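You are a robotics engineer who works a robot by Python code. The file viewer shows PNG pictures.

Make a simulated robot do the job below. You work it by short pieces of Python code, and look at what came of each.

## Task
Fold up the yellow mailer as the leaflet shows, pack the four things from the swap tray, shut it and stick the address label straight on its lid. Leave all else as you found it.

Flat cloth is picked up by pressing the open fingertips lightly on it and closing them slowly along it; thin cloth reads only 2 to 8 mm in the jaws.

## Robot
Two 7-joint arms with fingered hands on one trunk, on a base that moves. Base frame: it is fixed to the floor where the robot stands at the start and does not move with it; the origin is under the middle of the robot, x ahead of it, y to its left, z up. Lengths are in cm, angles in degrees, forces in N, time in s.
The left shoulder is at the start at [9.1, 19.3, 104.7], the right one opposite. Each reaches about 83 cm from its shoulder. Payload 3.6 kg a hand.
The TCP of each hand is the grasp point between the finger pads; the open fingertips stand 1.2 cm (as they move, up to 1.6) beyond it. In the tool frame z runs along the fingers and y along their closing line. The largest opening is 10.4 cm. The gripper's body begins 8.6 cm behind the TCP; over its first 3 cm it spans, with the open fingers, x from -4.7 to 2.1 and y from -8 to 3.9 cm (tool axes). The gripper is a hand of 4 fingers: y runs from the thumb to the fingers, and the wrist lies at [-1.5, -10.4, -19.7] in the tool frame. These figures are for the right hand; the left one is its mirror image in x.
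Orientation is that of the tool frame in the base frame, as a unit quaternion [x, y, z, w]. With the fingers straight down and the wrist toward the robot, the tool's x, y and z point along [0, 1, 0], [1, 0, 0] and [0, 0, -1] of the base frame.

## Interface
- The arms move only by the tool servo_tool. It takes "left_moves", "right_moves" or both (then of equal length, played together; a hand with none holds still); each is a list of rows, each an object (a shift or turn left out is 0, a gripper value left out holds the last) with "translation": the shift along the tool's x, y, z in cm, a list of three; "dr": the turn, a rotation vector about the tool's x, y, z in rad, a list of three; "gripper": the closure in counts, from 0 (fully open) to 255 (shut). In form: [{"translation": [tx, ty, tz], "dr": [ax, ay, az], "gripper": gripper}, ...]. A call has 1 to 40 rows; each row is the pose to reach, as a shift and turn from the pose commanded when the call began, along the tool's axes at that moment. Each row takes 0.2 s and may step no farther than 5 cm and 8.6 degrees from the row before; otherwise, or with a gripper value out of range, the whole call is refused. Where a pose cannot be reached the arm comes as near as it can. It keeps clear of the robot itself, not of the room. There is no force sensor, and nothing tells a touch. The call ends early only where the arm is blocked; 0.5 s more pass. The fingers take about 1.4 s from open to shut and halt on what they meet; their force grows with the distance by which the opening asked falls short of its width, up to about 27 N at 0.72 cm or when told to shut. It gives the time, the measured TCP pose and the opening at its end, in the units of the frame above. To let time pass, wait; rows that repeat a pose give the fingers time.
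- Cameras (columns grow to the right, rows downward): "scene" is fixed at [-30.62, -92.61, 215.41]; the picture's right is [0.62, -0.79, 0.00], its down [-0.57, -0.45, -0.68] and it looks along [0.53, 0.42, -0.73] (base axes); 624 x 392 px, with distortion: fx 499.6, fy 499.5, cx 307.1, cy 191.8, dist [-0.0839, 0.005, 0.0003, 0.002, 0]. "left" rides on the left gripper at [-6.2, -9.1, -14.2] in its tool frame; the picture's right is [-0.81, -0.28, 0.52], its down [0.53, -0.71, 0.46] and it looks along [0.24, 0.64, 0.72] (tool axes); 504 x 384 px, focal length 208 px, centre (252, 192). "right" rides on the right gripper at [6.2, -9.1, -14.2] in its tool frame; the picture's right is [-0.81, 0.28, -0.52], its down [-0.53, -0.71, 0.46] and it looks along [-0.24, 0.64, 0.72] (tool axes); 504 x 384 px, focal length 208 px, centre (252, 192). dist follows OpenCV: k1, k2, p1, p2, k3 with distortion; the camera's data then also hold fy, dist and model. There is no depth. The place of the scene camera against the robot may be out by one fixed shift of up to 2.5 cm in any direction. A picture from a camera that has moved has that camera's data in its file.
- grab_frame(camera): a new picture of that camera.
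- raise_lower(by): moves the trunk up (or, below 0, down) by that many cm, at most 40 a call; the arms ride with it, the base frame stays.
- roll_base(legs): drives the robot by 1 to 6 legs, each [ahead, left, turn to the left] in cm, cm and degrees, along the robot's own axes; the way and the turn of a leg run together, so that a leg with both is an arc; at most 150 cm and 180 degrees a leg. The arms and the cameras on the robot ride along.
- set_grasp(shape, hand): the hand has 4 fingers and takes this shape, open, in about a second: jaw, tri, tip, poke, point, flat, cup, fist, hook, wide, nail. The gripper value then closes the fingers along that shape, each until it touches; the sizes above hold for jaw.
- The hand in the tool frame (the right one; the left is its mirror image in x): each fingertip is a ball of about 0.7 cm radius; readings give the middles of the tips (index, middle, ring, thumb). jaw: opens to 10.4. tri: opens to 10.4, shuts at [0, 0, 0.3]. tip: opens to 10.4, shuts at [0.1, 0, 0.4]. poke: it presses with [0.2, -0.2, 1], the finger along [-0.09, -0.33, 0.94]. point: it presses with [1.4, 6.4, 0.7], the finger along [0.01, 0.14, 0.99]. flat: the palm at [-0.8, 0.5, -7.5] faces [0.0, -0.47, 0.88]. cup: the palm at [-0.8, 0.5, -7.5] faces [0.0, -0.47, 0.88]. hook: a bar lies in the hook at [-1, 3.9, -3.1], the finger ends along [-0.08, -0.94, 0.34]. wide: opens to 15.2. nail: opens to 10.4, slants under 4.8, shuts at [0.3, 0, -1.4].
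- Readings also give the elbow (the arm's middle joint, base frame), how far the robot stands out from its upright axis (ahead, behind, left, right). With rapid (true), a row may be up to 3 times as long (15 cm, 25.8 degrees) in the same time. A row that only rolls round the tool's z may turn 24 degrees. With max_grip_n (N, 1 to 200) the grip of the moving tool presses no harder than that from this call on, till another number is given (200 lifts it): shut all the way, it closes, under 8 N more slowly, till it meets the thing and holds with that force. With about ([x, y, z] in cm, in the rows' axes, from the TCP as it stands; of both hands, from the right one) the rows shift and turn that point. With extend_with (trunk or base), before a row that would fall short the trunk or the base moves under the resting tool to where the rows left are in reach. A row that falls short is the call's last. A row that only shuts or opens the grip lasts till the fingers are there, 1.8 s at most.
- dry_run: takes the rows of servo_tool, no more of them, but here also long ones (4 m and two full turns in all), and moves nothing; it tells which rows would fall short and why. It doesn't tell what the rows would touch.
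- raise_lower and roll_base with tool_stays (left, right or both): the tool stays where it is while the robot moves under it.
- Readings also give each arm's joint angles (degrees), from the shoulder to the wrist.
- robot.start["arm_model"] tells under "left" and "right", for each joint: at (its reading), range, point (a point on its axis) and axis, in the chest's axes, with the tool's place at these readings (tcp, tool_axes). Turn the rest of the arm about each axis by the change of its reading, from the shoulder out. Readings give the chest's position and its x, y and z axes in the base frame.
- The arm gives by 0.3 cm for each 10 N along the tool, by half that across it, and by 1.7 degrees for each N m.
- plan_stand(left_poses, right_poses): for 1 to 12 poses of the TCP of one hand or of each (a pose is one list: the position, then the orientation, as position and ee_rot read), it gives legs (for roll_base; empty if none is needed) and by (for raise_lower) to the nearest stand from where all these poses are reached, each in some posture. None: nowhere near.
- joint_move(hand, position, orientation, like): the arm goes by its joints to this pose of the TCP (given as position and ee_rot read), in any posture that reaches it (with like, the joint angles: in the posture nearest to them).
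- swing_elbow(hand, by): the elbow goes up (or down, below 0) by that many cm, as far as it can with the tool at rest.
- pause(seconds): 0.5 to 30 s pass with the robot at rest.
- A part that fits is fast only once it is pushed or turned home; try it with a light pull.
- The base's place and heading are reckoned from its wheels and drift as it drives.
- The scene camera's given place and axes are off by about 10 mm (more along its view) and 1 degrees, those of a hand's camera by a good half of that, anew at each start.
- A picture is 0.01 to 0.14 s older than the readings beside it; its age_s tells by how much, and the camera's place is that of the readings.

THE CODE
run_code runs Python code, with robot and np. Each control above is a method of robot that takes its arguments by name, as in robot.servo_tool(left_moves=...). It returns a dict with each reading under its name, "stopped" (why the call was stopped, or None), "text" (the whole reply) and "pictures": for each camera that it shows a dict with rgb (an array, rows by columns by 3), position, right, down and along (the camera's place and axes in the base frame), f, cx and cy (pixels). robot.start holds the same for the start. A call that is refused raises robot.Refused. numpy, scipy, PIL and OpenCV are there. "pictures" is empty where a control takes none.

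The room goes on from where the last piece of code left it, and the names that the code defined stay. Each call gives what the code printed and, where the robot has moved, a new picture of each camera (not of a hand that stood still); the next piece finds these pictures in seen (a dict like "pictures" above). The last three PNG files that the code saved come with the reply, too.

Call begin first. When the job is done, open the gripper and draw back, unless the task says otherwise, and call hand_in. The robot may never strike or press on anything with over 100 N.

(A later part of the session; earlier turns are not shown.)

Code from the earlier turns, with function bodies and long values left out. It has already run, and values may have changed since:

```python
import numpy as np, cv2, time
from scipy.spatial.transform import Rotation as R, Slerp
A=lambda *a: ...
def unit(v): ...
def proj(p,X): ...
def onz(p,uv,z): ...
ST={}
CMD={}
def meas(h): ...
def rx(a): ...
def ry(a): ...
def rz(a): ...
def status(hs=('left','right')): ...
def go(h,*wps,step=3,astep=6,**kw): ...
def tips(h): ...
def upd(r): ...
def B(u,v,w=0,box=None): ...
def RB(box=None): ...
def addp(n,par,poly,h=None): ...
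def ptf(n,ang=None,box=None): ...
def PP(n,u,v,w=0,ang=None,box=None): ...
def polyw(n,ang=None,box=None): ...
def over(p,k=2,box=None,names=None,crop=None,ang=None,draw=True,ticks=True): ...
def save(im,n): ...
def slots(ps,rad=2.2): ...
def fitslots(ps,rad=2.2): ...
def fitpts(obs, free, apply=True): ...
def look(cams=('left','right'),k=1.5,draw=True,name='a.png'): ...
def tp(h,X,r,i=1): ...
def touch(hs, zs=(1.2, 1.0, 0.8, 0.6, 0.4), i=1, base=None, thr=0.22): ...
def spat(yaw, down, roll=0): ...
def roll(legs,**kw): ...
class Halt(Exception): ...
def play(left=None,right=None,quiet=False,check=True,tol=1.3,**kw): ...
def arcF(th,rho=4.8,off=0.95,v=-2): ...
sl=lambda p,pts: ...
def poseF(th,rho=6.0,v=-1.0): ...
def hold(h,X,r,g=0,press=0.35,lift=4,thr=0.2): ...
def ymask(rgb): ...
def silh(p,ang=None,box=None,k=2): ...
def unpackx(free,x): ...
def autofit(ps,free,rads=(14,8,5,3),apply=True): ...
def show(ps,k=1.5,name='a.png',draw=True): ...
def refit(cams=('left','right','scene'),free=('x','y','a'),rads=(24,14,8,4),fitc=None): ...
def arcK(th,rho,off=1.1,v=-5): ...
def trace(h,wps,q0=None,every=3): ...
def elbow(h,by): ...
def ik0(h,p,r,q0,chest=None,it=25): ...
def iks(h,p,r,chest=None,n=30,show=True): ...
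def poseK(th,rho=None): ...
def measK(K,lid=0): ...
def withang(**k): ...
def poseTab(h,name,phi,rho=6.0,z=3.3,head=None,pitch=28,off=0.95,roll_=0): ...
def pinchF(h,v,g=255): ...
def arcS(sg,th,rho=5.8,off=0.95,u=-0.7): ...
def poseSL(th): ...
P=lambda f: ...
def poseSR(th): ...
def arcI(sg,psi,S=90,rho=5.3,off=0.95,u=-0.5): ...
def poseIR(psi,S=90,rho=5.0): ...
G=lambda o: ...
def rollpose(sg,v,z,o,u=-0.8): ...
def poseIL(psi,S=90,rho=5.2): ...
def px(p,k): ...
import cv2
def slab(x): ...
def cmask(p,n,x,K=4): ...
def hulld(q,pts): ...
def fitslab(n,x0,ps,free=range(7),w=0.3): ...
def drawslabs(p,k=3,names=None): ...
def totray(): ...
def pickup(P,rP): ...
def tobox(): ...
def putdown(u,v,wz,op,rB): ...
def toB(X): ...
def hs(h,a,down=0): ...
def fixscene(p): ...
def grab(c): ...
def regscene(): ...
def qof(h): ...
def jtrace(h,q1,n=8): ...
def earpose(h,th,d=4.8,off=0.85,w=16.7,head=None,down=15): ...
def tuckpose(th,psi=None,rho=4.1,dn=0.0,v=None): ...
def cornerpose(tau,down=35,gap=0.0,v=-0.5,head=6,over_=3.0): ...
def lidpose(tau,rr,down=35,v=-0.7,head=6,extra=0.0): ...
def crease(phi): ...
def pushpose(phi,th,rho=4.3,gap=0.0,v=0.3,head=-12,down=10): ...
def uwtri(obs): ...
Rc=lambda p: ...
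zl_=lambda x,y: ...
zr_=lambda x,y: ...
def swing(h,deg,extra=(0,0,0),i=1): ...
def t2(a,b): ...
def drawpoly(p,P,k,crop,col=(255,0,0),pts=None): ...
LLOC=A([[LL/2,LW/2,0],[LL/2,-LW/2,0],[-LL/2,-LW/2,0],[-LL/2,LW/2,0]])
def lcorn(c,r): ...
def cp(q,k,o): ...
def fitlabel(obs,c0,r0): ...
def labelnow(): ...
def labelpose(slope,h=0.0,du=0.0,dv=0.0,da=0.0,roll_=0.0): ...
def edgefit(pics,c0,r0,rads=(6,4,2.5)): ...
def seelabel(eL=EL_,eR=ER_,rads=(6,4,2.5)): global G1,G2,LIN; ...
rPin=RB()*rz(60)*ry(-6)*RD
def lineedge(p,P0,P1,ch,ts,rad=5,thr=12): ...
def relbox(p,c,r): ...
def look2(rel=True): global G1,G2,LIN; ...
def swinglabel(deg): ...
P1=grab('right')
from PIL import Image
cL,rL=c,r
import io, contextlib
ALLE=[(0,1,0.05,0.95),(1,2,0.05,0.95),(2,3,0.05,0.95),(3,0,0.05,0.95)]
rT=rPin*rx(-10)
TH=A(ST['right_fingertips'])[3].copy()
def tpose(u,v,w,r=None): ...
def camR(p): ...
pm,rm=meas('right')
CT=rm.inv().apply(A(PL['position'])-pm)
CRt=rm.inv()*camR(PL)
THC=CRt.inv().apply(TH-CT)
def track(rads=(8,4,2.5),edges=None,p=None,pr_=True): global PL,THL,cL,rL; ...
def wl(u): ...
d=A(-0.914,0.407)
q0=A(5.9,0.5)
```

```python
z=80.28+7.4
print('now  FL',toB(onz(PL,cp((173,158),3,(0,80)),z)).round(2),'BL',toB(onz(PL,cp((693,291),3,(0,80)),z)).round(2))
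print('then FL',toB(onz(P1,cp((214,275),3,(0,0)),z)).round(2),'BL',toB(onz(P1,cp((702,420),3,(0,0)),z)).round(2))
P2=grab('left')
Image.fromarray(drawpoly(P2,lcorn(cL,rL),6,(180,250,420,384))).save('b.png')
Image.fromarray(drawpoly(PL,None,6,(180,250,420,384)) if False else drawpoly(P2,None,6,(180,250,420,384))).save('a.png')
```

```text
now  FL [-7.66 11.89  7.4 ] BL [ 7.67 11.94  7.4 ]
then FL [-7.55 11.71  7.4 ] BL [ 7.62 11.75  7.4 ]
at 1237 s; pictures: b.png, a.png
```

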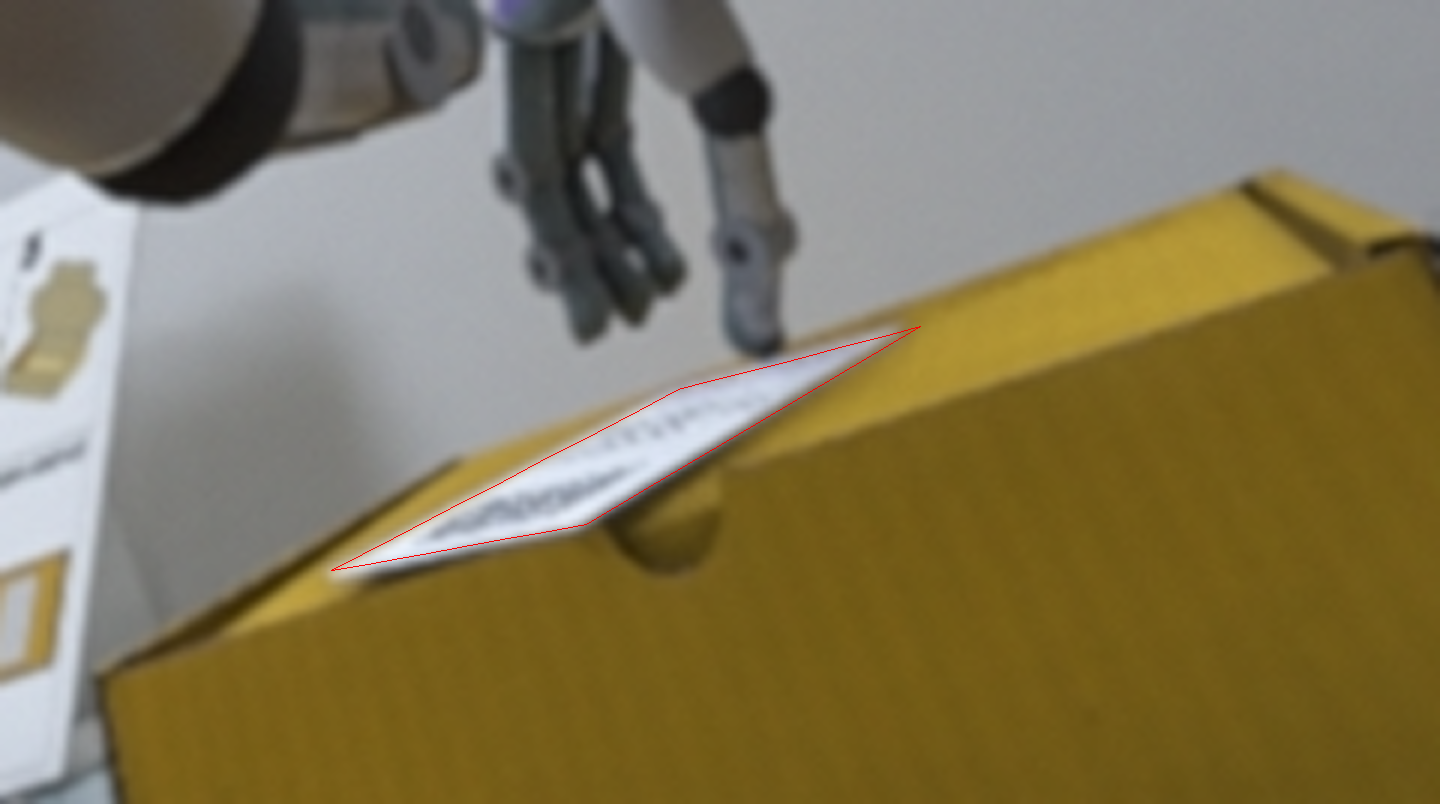

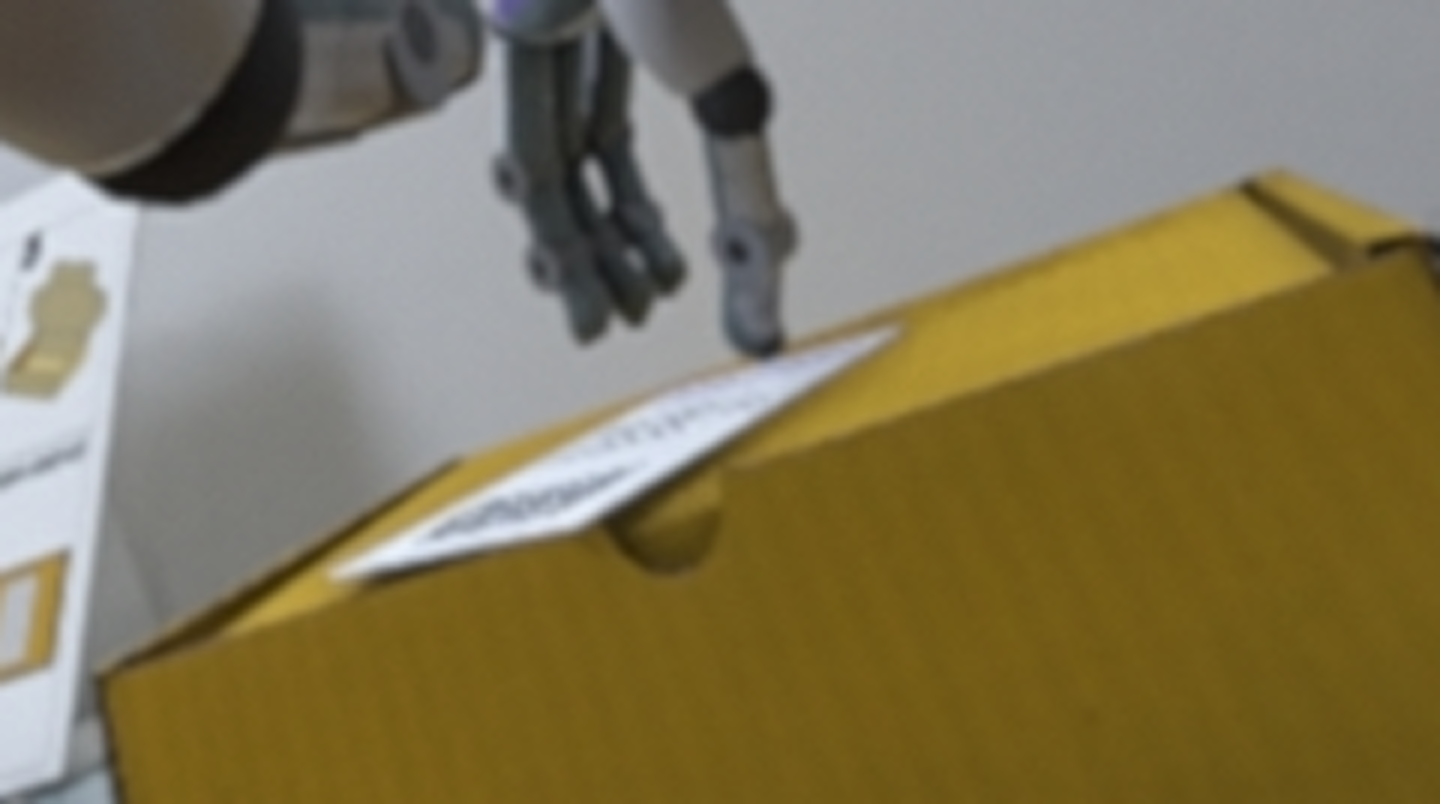

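```python
print('cam rel thumb',RB().inv().apply(A(PL['position'])-tips('right')[3]).round(1))
for s in (1.9,2.5,3.1):
    q=q0+s*d; go('right',tpose(q[0],q[1],wl(q[0])),quiet=True,step=0.25); print(s,end=' '); track()
print([toB(q).round(2).tolist() for q in lcorn(cL,rL)])
q=q0+2.7*d; go('right',tpose(q[0],q[1],wl(q[0])+0.05),tpose(q[0],q[1],11),quiet=True,step=0.5); track()
pl,rl=CMD['left'][:2]
go('left',(pl+A(-4,14,0),rl))
Image.fromarray(drawpoly(PL,lcorn(cL,rL),3,(0,60,340,340))).save('a.png')
```

```text
cam rel thumb [-10.1  -5.5  12.6]
1.9 n 47 med 0.06 c [-1.57  2.63  7.12] ypr [-23.03  -0.19   0.61] | thumb B [4.02 0.89 8.17] loc [5.84 0.59 1.02]
2.5 n 47 med 0.08 c [-2.04  2.89  7.13] ypr [-22.8   -0.07   0.76] | thumb B [3.63 1.18 8.22] loc [5.89 0.64 1.07]
3.1 n 30 med 0.05 c [-1.91  2.96  7.08] ypr [-22.    -0.35   2.08] | thumb B [2.9  1.52 8.33] loc [5.01 0.51 1.2 ]
[[4.87, 4.36, 7.26], [1.99, -2.75, 6.98], [-8.69, 1.56, 6.91], [-5.82, 8.68, 7.19]]
n 30 med 0.07 c [-1.95  2.62  7.94] ypr [-21.98  -0.39  -3.9 ] | thumb B [ 3.18  1.56 10.95] loc [5.18 0.72 3.03]
left pos [ 36.52 -33.03  95.76] err [-0.17  0.1  -0.01] roterr [-0.21  0.06 -0.24] w 1.4 q [12.9, 55.2, -30.9, 139.8, -89.6, -58.5, 112.8]
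t 1242.6 stopped None
at 1243 s; pictures: scene, right, left, a.png
```

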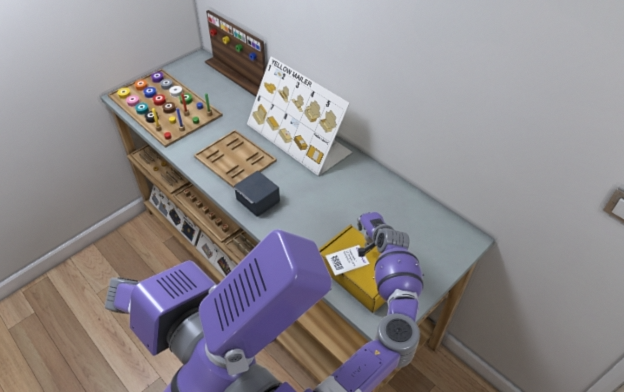

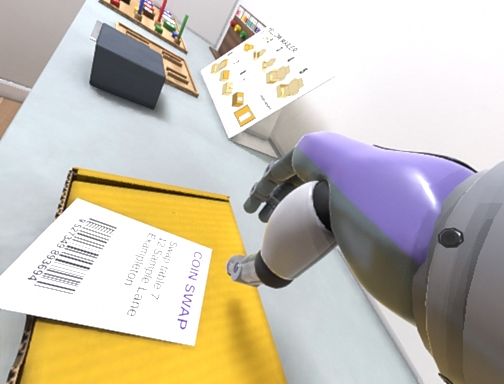

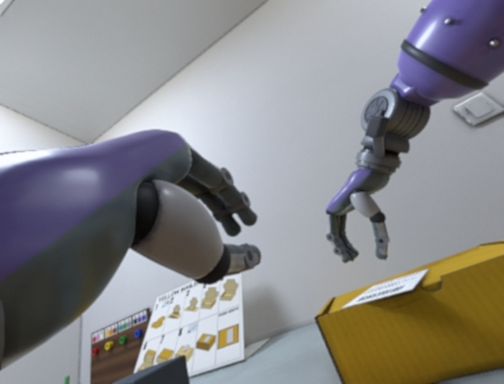

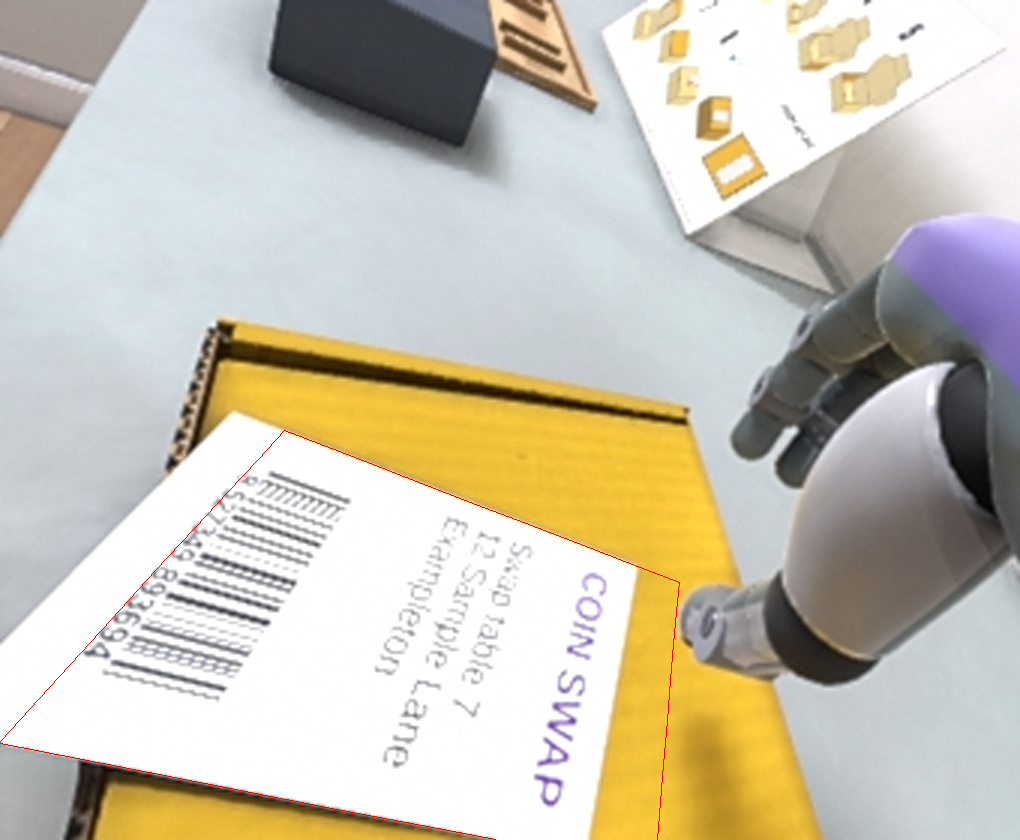

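```python
def coarse(p,c,r,span=2.0,yspan=10):
    im=np.asarray(p['rgb'],np.float32); wh=cv2.GaussianBlur((im.min(2)>228).astype(np.float32),(0,0),1.5)
    ts=np.linspace(0.04,0.96,14); E=[];N=[]
    for i,j in ((0,1),(1,2),(2,3),(3,0)):
        m=unit((LLOC[i]+LLOC[j])/2)
        for t in ts: E.append(LLOC[i]+(LLOC[j]-LLOC[i])*t); N.append(m)
    E=np.array(E);N=np.array(N); best=(-1e9,)
    for dy in np.arange(-yspan,yspan+.1,2):
        r2=rz(dy)*r; Ei=r2.apply(E-0.25*N); Eo=r2.apply(E+0.25*N)
        for du in np.arange(-span,span+.01,0.25):
            for dv in np.arange(-span,span+.01,0.25):
                c2=c+A(du,dv,0); a=proj(p,c2+Ei); b=proj(p,c2+Eo)
                ok=np.isfinite(a).all(1)&np.isfinite(b).all(1)&(a[:,0]>1)&(a[:,0]<502)&(a[:,1]>1)&(a[:,1]<382)&(b[:,0]>1)&(b[:,0]<502)&(b[:,1]>1)&(b[:,1]<382)
                a=a[ok].round().astype(int); b=b[ok].round().astype(int)
                s=(wh[a[:,1],a[:,0]]-wh[b[:,1],b[:,0]]).sum()
                if s>best[0]: best=(s,c2,r2)
    return best
def track2(span=2.0,yspan=10,edges=None):
    global cL,rL
    p=grab('right'); yaw=(RB().inv()*rL).as_euler('ZYX',degrees=True)[0]; b=toB(cL)
    s,cL,rL=coarse(p,B(b[0],b[1],7.2),RB()*rz(yaw)*ry(-0.3),span,yspan)
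    track(rads=(6,4,2.5),p=p,edges=edges); print('  score %.0f corners'%s,[toB(q).round(2).tolist() for q in lcorn(cL,rL)])
track2()
Image.fromarray(drawpoly(PL,lcorn(cL,rL),3,(0,100,340,384))).save('a.png')
```

```text
n 45 med 0.05 c [-3.03  3.31  7.12] ypr [-21.81  -0.03   0.73] | thumb B [ 3.18  1.52 10.92] loc [6.43 0.69 3.79]
  score 46 corners [[3.75, 4.74, 7.17], [0.9, -2.39, 7.07], [-9.8, 1.89, 7.07], [-6.95, 9.02, 7.17]]
at 1243 s; pictures: a.png
```

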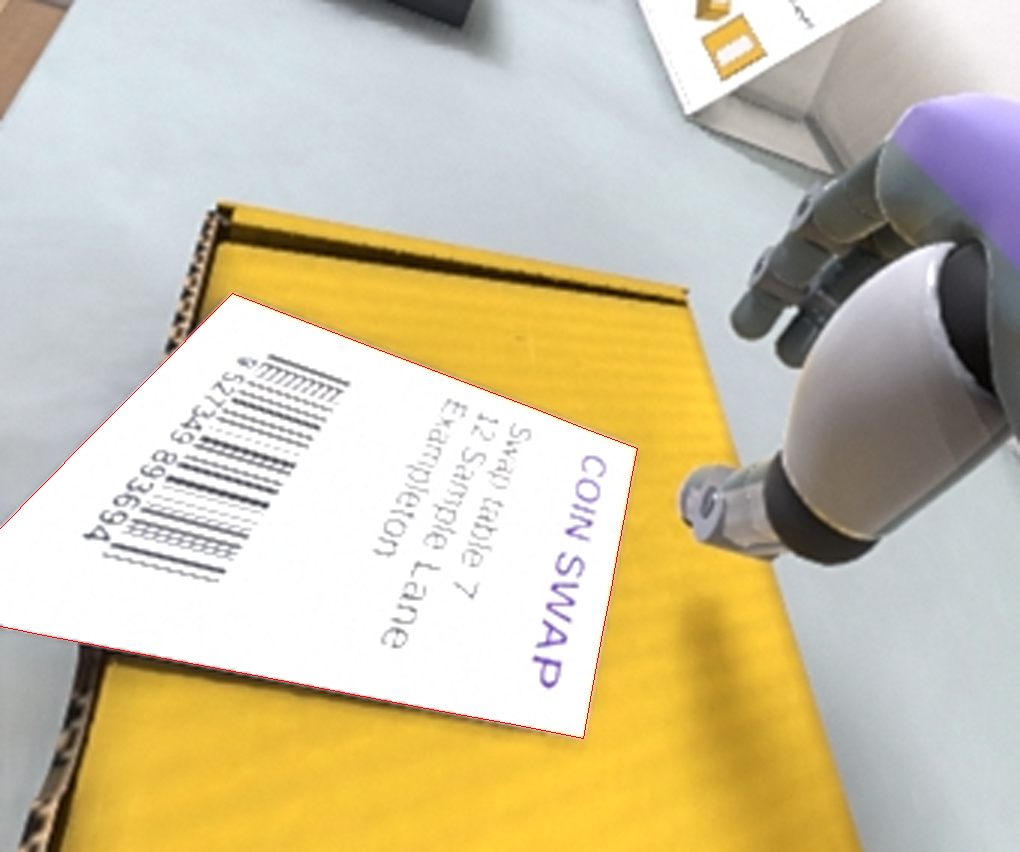

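```python
def lB(x,y): return toB(cL+rL.apply(A(x,y,0)))[:2]
q0=lB(-2.5,3.84+1.0); print(q0)
go('right',tpose(q0[0],q0[1],11),quiet=True)
go('right',tpose(q0[0],q0[1],8.6),quiet=True,step=1.0)
E1=[(1,2,0.3,0.95),(2,3,0.05,0.95),(3,0,0.03,0.2),(0,1,0.3,0.95)]
track(edges=E1)
Image.fromarray(drawpoly(PL,lcorn(cL,rL),3,(60,150,420,384))).save('a.png')
status()
```

```text
[-3.55  8.74]
n 28 med 0.03 c [-3.01  3.32  7.19] ypr [-22.05   0.12  -0.2 ] | thumb B [-3.7   8.63  8.56] loc [-2.64  4.65  1.37]
left pos [ 36.54 -33.04  95.72] err [-0.15  0.09 -0.05] roterr [-0.17 -0.04  0.1 ] w 1.4 q [13.2, 55.2, -30.6, 140.6, -88.7, -58.5, 111.7]
right pos [ 54.75 -34.59  89.85] err [-0.08 -0.23 -0.03] roterr [-0.24  0.01 -0.22] w 4.15 q [126.2, 5.4, -107.9, 69.9, 90.9, -22.8, 11.4]
t 1244.8 stopped None
at 1245 s; pictures: scene, right, a.png
```

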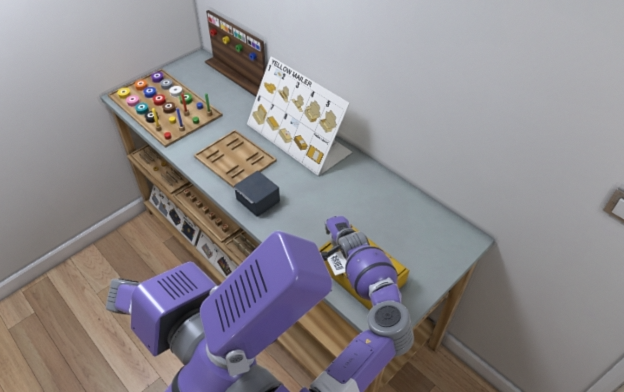

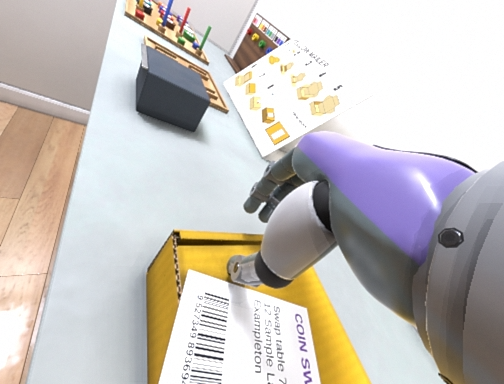

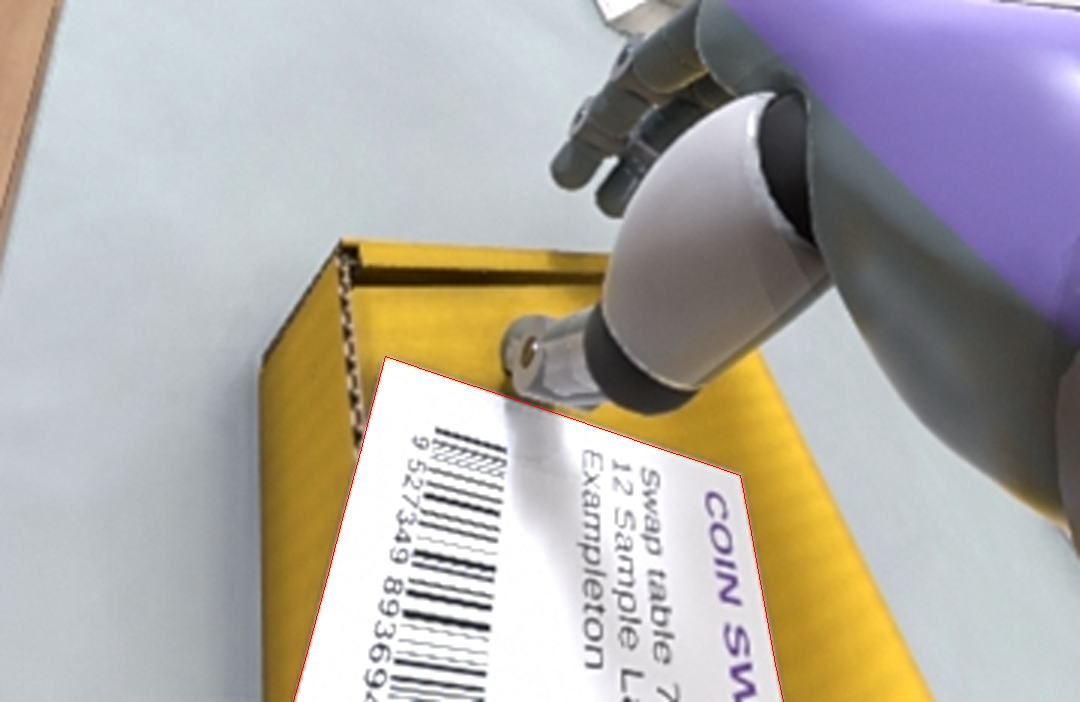

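```python
E1=[(2,3,0.3,0.95),(3,0,0.03,0.22),(3,0,0.6,0.97),(0,1,0.03,0.7)]
def pushto(q,dw=0.08,edges=None,guess=True,span=0.75):
    global cL
    p0=CMD['right'][0].copy()
    go('right',tpose(q[0],q[1],wl(q[0])+dw),quiet=True,step=0.25)
    if guess: dd=CMD['right'][0]-p0; cL=cL+0.7*A(dd[0],dd[1],0)
    track2(span=span,yspan=6,edges=edges)
q0=q0+A(0.03,0.1)
pushto(q0,edges=E1,guess=False)
d=unit(A(-0.3,-0.95))
for s in (0.6,1.3,2.0):
    print(s,end=' '); pushto(q0+s*d,edges=E1)
Image.fromarray(drawpoly(PL,lcorn(cL,rL),3,(60,150,420,384))).save('a.png')
Image.fromarray(drawpoly(grab('left'),None,6,(290,230,504,384))).save('b.png')
```

```text
n 47 med 0.03 c [-2.91  3.26  7.21] ypr [-21.75   0.45   0.19] | thumb B [-3.57  8.7   7.98] loc [-2.64  4.81  0.73]
  score 27 corners [[3.87, 4.69, 7.18], [1.02, -2.44, 7.16], [-9.68, 1.82, 7.25], [-6.83, 8.96, 7.27]]
0.6 n 48 med 0.04 c [-3.    3.21  7.3 ] ypr [-21.56   0.2    0.16] | thumb B [-3.81  8.01  8.05] loc [-2.52  4.17  0.73]
  score 20 corners [[3.77, 4.67, 7.29], [0.95, -2.47, 7.27], [-9.77, 1.76, 7.31], [-6.95, 8.9, 7.33]]
1.3 n 45 med 0.04 c [-2.95  2.61  7.26] ypr [-18.91   0.17  -1.38] | thumb B [-3.95  7.28  7.92] loc [-2.46  4.08  0.75]
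  score 25 corners [[3.74, 4.38, 7.15], [1.25, -2.89, 7.33], [-9.64, 0.85, 7.37], [-7.16, 8.11, 7.18]]
2.0 n 45 med 0.04 c [-3.15  2.13  7.46] ypr [-17.42   0.37  -2.28] | thumb B [-4.22  6.74  7.98] loc [-2.4   4.05  0.67]
  score 27 corners [[3.5, 4.07, 7.27], [1.2, -3.25, 7.57], [-9.79, 0.19, 7.65], [-7.49, 7.52, 7.34]]
at 1249 s; pictures: scene, right, a.png, b.png
```

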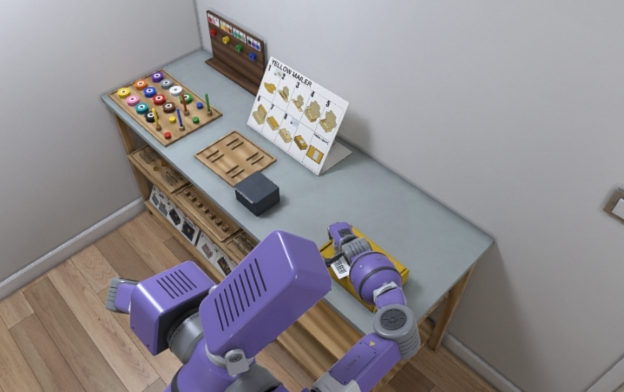

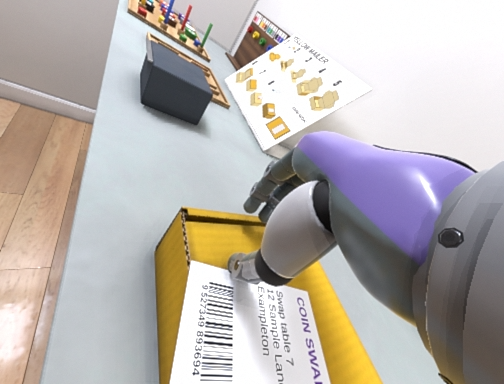

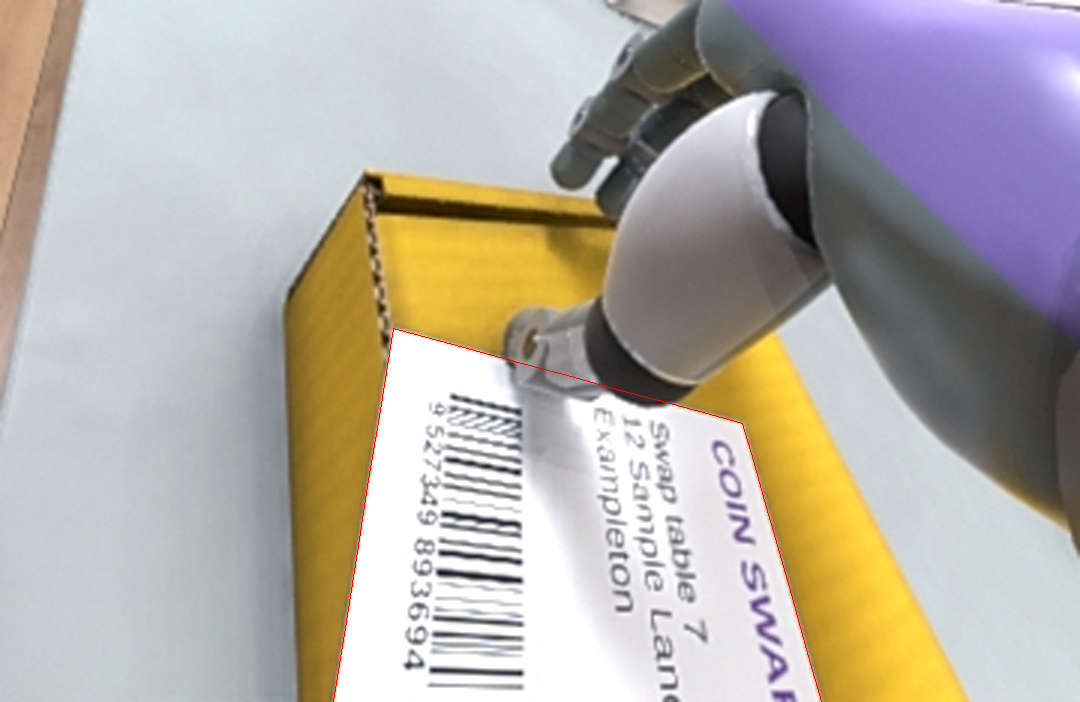

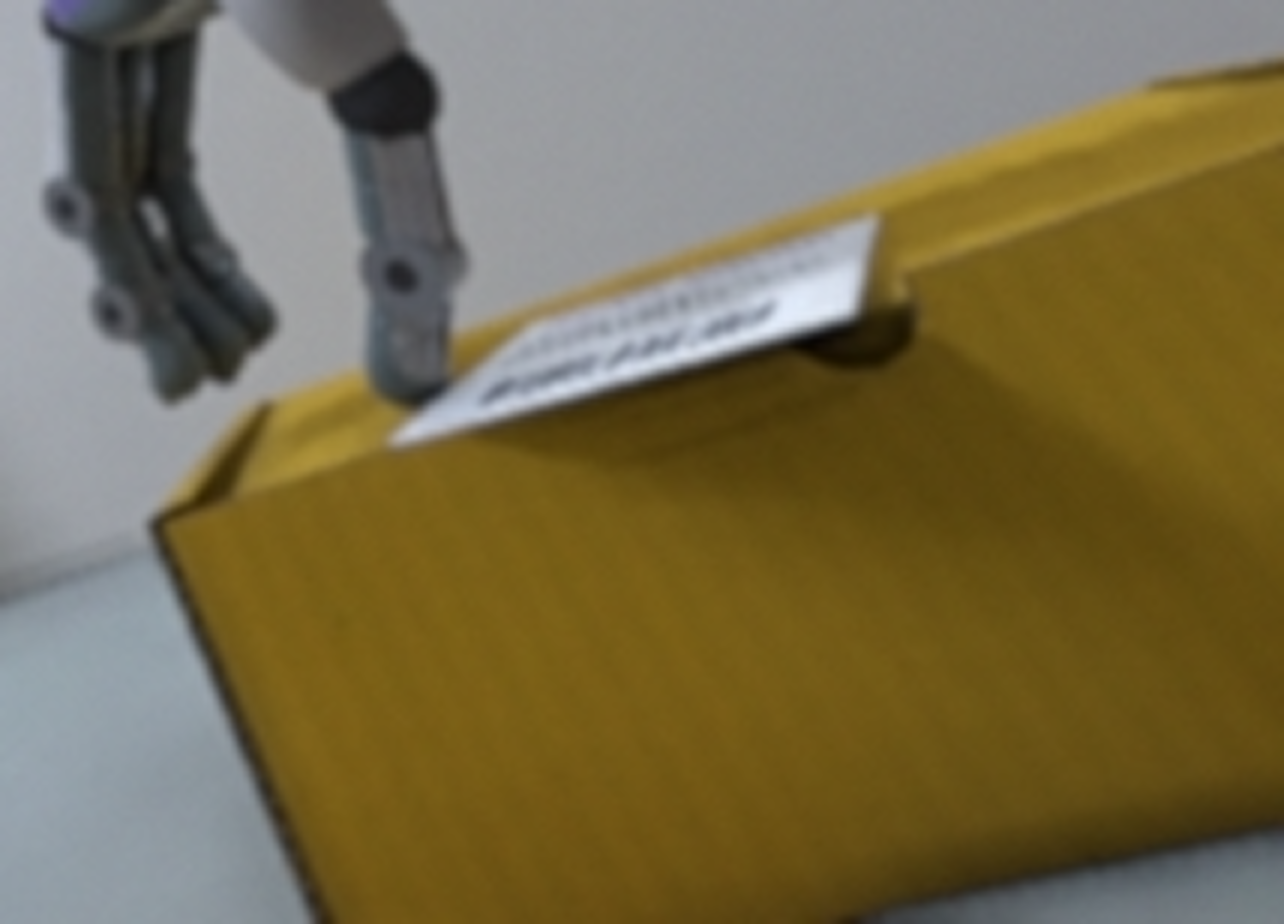

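```python
q1=q0+2.0*d; d=unit(A(-0.22,-0.97))
for s in (0.7,1.4,2.1,2.8):
    print(s,end=' '); pushto(q1+s*d,edges=E1)
    if THL[1]<3.8: print('riding on'); break
Image.fromarray(drawpoly(PL,lcorn(cL,rL),3,(60,150,420,384))).save('a.png')
Image.fromarray(drawpoly(grab('left'),None,6,(290,230,504,384))).save('b.png')
```

```text
0.7 n 44 med 0.03 c [-3.51  1.31  7.39] ypr [-17.04   0.47   0.06] | thumb B [-4.51  6.12  8.06] loc [-2.37  4.31  0.64]
  score 27 corners [[3.12, 3.29, 7.35], [0.87, -4.05, 7.34], [-10.14, -0.68, 7.43], [-7.89, 6.67, 7.44]]
1.4 n 45 med 0.03 c [-3.53  0.76  7.24] ypr [-15.6    0.5    0.21] | thumb B [-4.66  5.53  7.95] loc [-2.38  4.29  0.67]
  score 27 corners [[3.05, 2.91, 7.21], [0.99, -4.48, 7.18], [-10.11, -1.39, 7.28], [-8.04, 6.01, 7.31]]
2.1 n 42 med 0.03 c [-3.55  0.12  7.37] ypr [-13.05   0.51  -0.01] | thumb B [-4.69  4.88  8.07] loc [-2.19  4.38  0.69]
  score 26 corners [[2.93, 2.56, 7.31], [1.19, -4.92, 7.32], [-10.03, -2.32, 7.42], [-8.3, 5.16, 7.42]]
2.8 n 41 med 0.04 c [-3.47 -0.56  7.3 ] ypr [-10.56   0.49   0.03] | thumb B [-4.8   4.01  8.03] loc [-2.15  4.25  0.71]
  score 26 corners [[2.9, 2.16, 7.25], [1.49, -5.39, 7.25], [-9.84, -3.28, 7.34], [-8.43, 4.27, 7.35]]
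at 1253 s; pictures: scene, right, a.png, b.png
```

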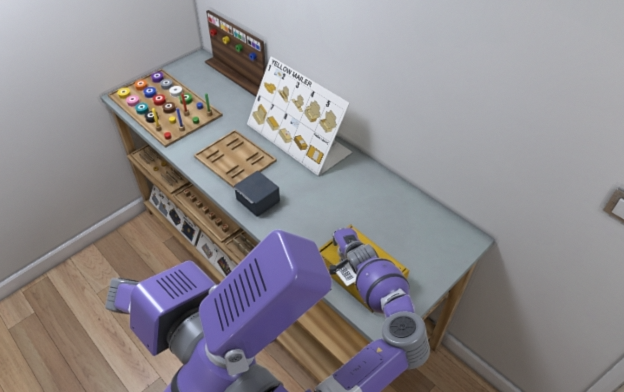

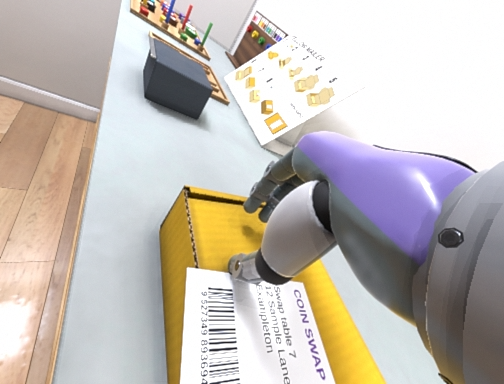

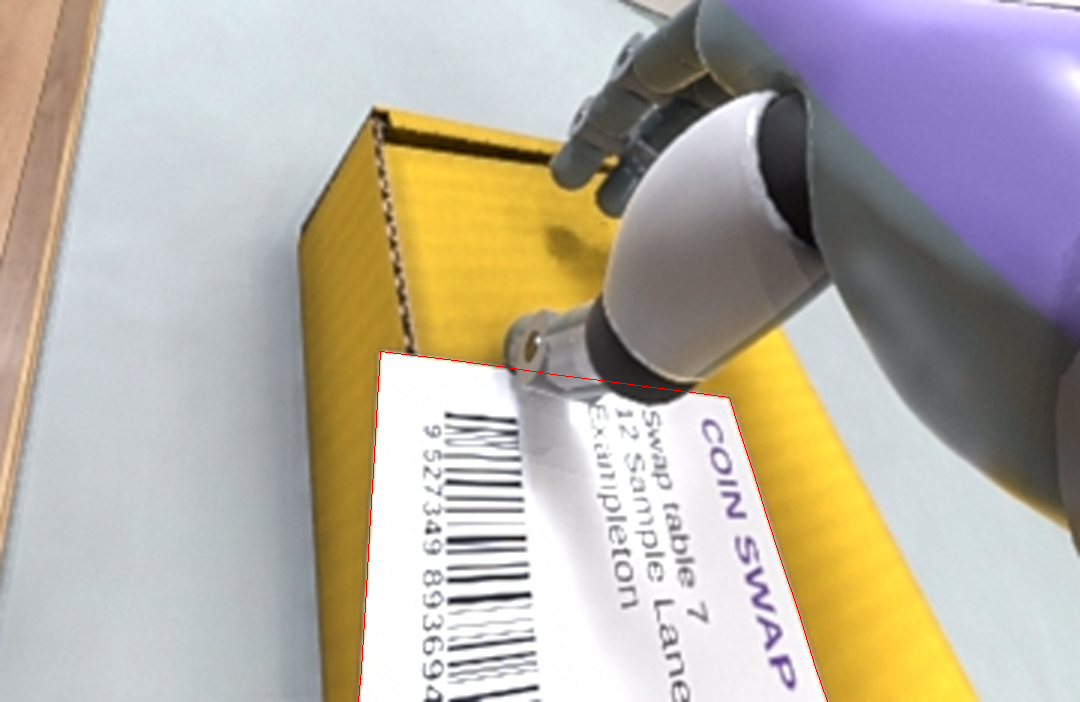

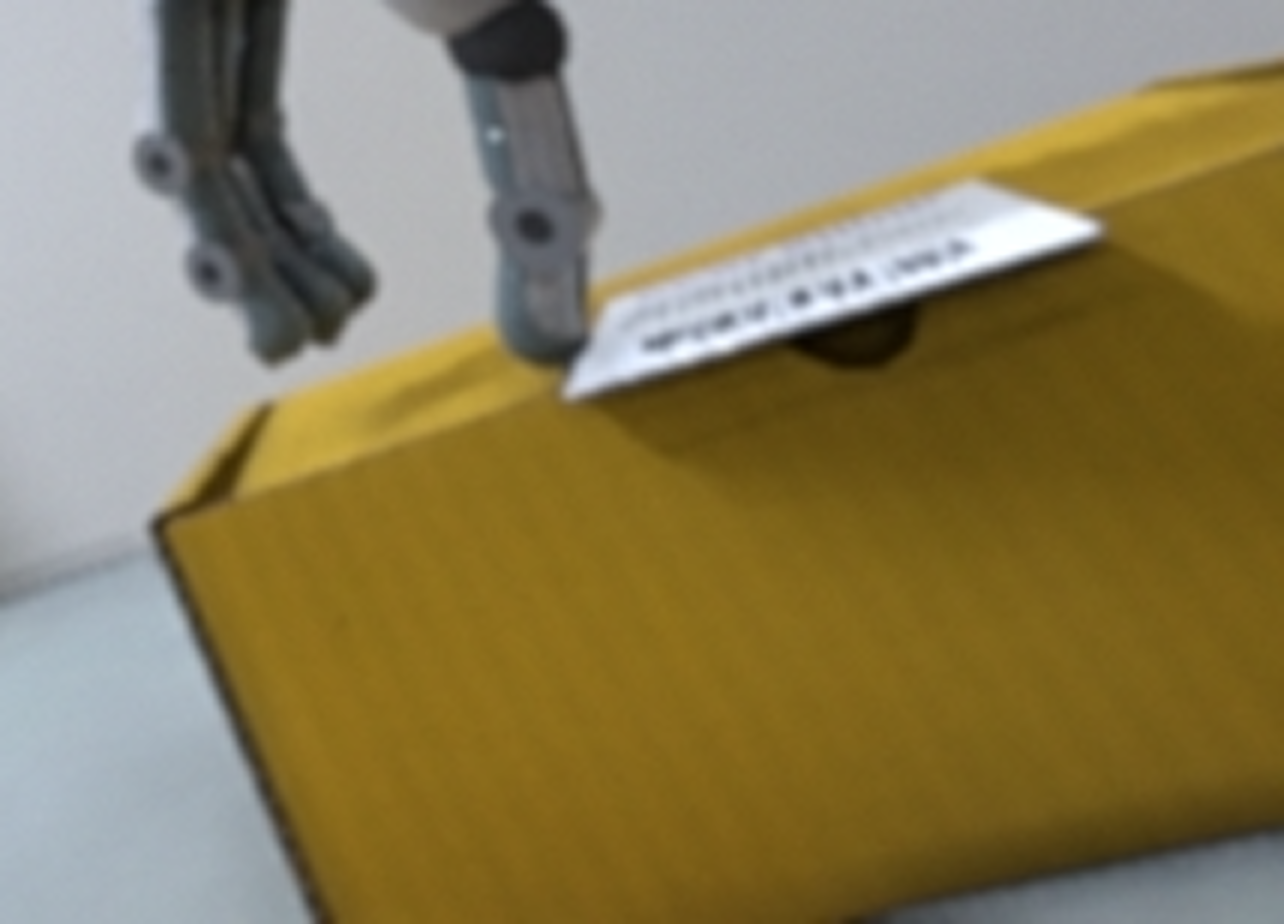

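```python
qa=q1+2.8*d+A(0,0.35)
go('right',tpose(qa[0],qa[1],wl(qa[0])+0.15),quiet=True,step=0.25)
q2=A(-6.25,4.75)
go('right',tpose(q2[0],q2[1],wl(q2[0])+0.2),quiet=True,step=0.5)
E2=[(2,3,0.3,0.95),(3,0,0.02,0.12),(3,0,0.5,0.97),(0,1,0.03,0.7)]
pushto(q2,dw=0.14,edges=E2,guess=False)
d=unit(A(-0.05,-1))
for s in (0.7,1.3,1.8,2.2):
    print(s,end=' '); pushto(q2+s*d,dw=0.14,edges=E2); sl=s
    yaw=(RB().inv()*rL).as_euler('ZYX',degrees=True)[0]
    if THL[1]<3.8 or yaw>-1.5 or toB(cL)[1]<-2.1: break
Image.fromarray(drawpoly(PL,lcorn(cL,rL),3,(60,150,420,384))).save('a.png')
Image.fromarray(drawpoly(grab('left'),None,6,(290,230,504,384))).save('b.png')
```

```text
n 43 med 0.05 c [-3.62 -0.64  7.35] ypr [-10.38   0.23   0.06] | thumb B [-6.46  4.5   7.97] loc [-3.72  4.55  0.6 ]
  score 25 corners [[2.73, 2.1, 7.33], [1.35, -5.46, 7.32], [-9.98, -3.38, 7.37], [-8.6, 4.17, 7.38]]
0.7 n 46 med 0.08 c [-3.6  -0.99  7.37] ypr [-8.24  0.42 -0.01] | thumb B [-6.47  3.86  7.94] loc [-3.53  4.39  0.55]
  score 23 corners [[2.65, 1.99, 7.33], [1.55, -5.62, 7.33], [-9.86, -3.96, 7.41], [-8.75, 3.64, 7.41]]
1.3 n 43 med 0.04 c [-3.42 -1.3   7.37] ypr [-6.49  0.31  0.08] | thumb B [-6.38  3.39  7.98] loc [-3.47  4.33  0.59]
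  score 25 corners [[2.73, 1.87, 7.34], [1.87, -5.77, 7.33], [-9.58, -4.46, 7.39], [-8.71, 3.17, 7.4]]
1.8 n 43 med 0.05 c [-3.32 -1.81  7.25] ypr [-3.8   0.18 -0.16] | thumb B [-6.48  2.78  7.96] loc [-3.46  4.37  0.71]
  score 22 corners [[2.68, 1.64, 7.22], [2.17, -6.02, 7.24], [-9.32, -5.26, 7.28], [-8.81, 2.4, 7.25]]
2.2 n 43 med 0.07 c [-3.48 -2.27  7.51] ypr [-2.19  0.84 -0.77] | thumb B [-6.59  2.4   8.02] loc [-3.3   4.54  0.52]
  score 24 corners [[2.42, 1.35, 7.38], [2.13, -6.33, 7.48], [-9.38, -5.89, 7.65], [-9.09, 1.79, 7.55]]
at 1259 s; pictures: scene, right, a.png, b.png
```

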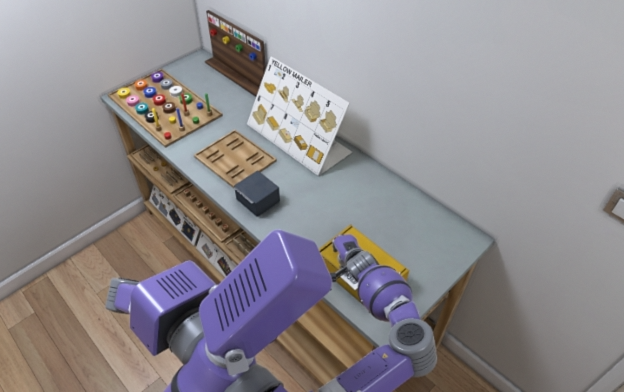

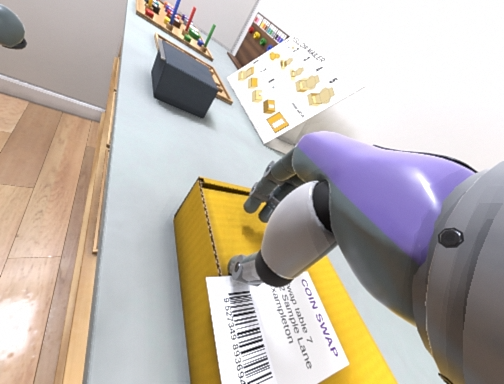

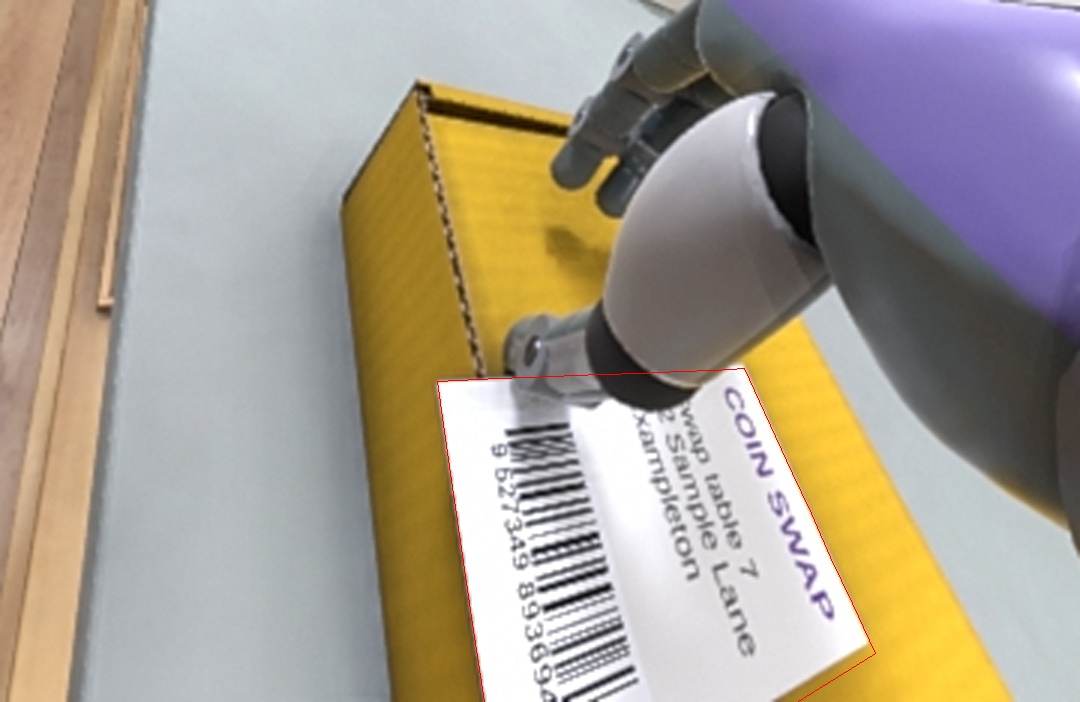

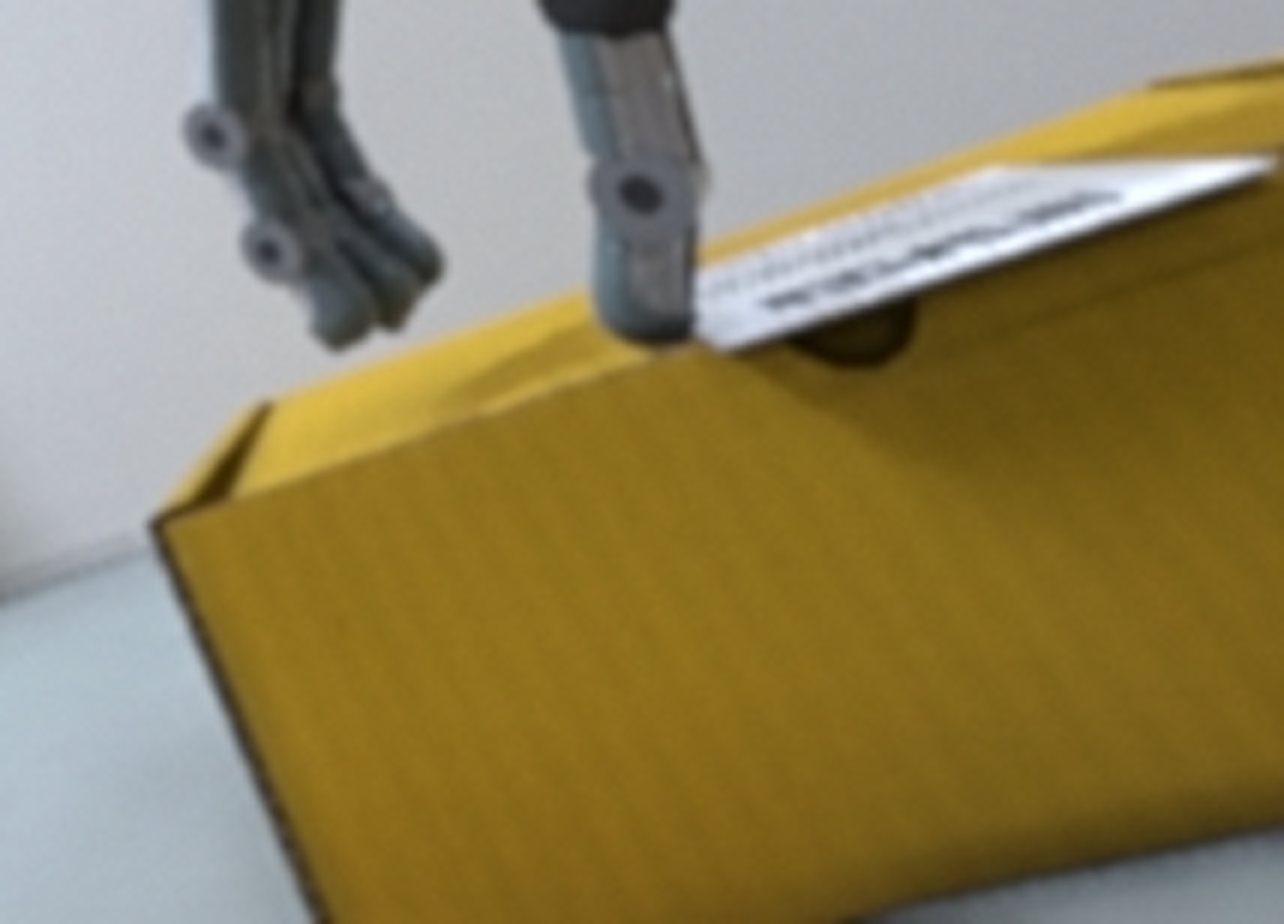

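```python
qa=q2+sl*d+A(0.05,0.4)
go('right',tpose(qa[0],qa[1],wl(qa[0])+0.2),tpose(qa[0],qa[1],11.5),quiet=True,step=0.6)
VIEW=tpose(5.0,-4.0,13.0,rPin)
go('right',VIEW)
track2(span=0.75,yspan=4)
def boxedges(p):
    bk=lineedge(p,B(7.8,10.5,7.33),B(7.8,-10.5,7.33),2,np.linspace(0,1,30)); 
    lf=lineedge(p,B(-6.5,12,7.45),B(7,12,7.45),2,np.linspace(0,1,14)); 
    fr=lineedge(p,B(-7.75,11,7.2),B(-7.75,-11,7.2),2,np.linspace(0,1,30))
    return bk,lf,fr
for e in boxedges(PL): print(e[:,:2].round(2).tolist())
Image.fromarray(drawpoly(PL,lcorn(cL,rL),3,(0,60,400,384))).save('a.png')
```

```text
right pos [ 63.03 -47.19  93.83] err [-0.02  0.05  0.02] roterr [-0.03  0.05  0.25] w 4.04 q [123.2, 7.0, -92.9, 41.4, 114.0, -51.0, -31.4]
t 1262.6 stopped None
n 40 med 0.09 c [-3.27 -2.09  7.14] ypr [-1.51 -0.24  1.56] | thumb B [ 4.86 -4.11 13.12] loc [ 8.21 -1.64  5.99]
  score 39 corners [[2.58, 1.59, 7.27], [2.38, -6.08, 7.06], [-9.13, -5.78, 7.01], [-8.93, 1.89, 7.22]]
[[7.63, 10.42], [7.62, 9.7], [7.62, 8.98], [7.64, 8.27], [7.63, 7.54], [7.63, 6.82], [7.64, 6.1], [7.65, 5.39], [7.66, 4.67], [7.67, 3.95], [7.67, 3.23], [7.67, 2.51], [7.67, 1.79], [7.69, 1.07], [7.69, 0.35], [7.7, -0.38], [7.7, -1.1], [7.67, -1.82], [8.29, -2.5], [8.35, -3.23], [7.48, -3.99], [7.72, -4.71], [7.72, -5.43], [7.73, -6.15], [7.74, -6.87], [7.72, -7.6], [7.74, -8.32], [7.75, -9.04], [7.75, -9.77], [7.76, -10.49]]
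[[-6.5, 11.95], [-5.46, 11.95], [-4.42, 11.94], [-3.39, 11.96], [-2.35, 11.96], [-1.31, 11.96], [-0.27, 11.97], [0.77, 11.98], [1.81, 11.99], [2.84, 11.98], [3.88, 11.99], [4.93, 12.01], [5.97, 12.02], [7.0, 12.02]]
[[-7.86, 11.02], [-7.86, 10.26], [-7.86, 9.5], [-7.86, 8.75], [-7.86, 7.99], [-7.86, 7.23], [-7.85, 6.48], [-7.84, 5.72], [-7.84, 4.96], [-7.84, 4.2], [-7.84, 3.45], [-7.83, 2.69], [-7.85, 1.94], [-7.64, 0.33], [-7.91, -0.31], [-7.66, -1.18], [-7.57, -1.98], [-7.59, -2.74], [-7.9, -3.33], [-7.95, -4.06]]
at 1263 s; pictures: scene, right, a.png
```

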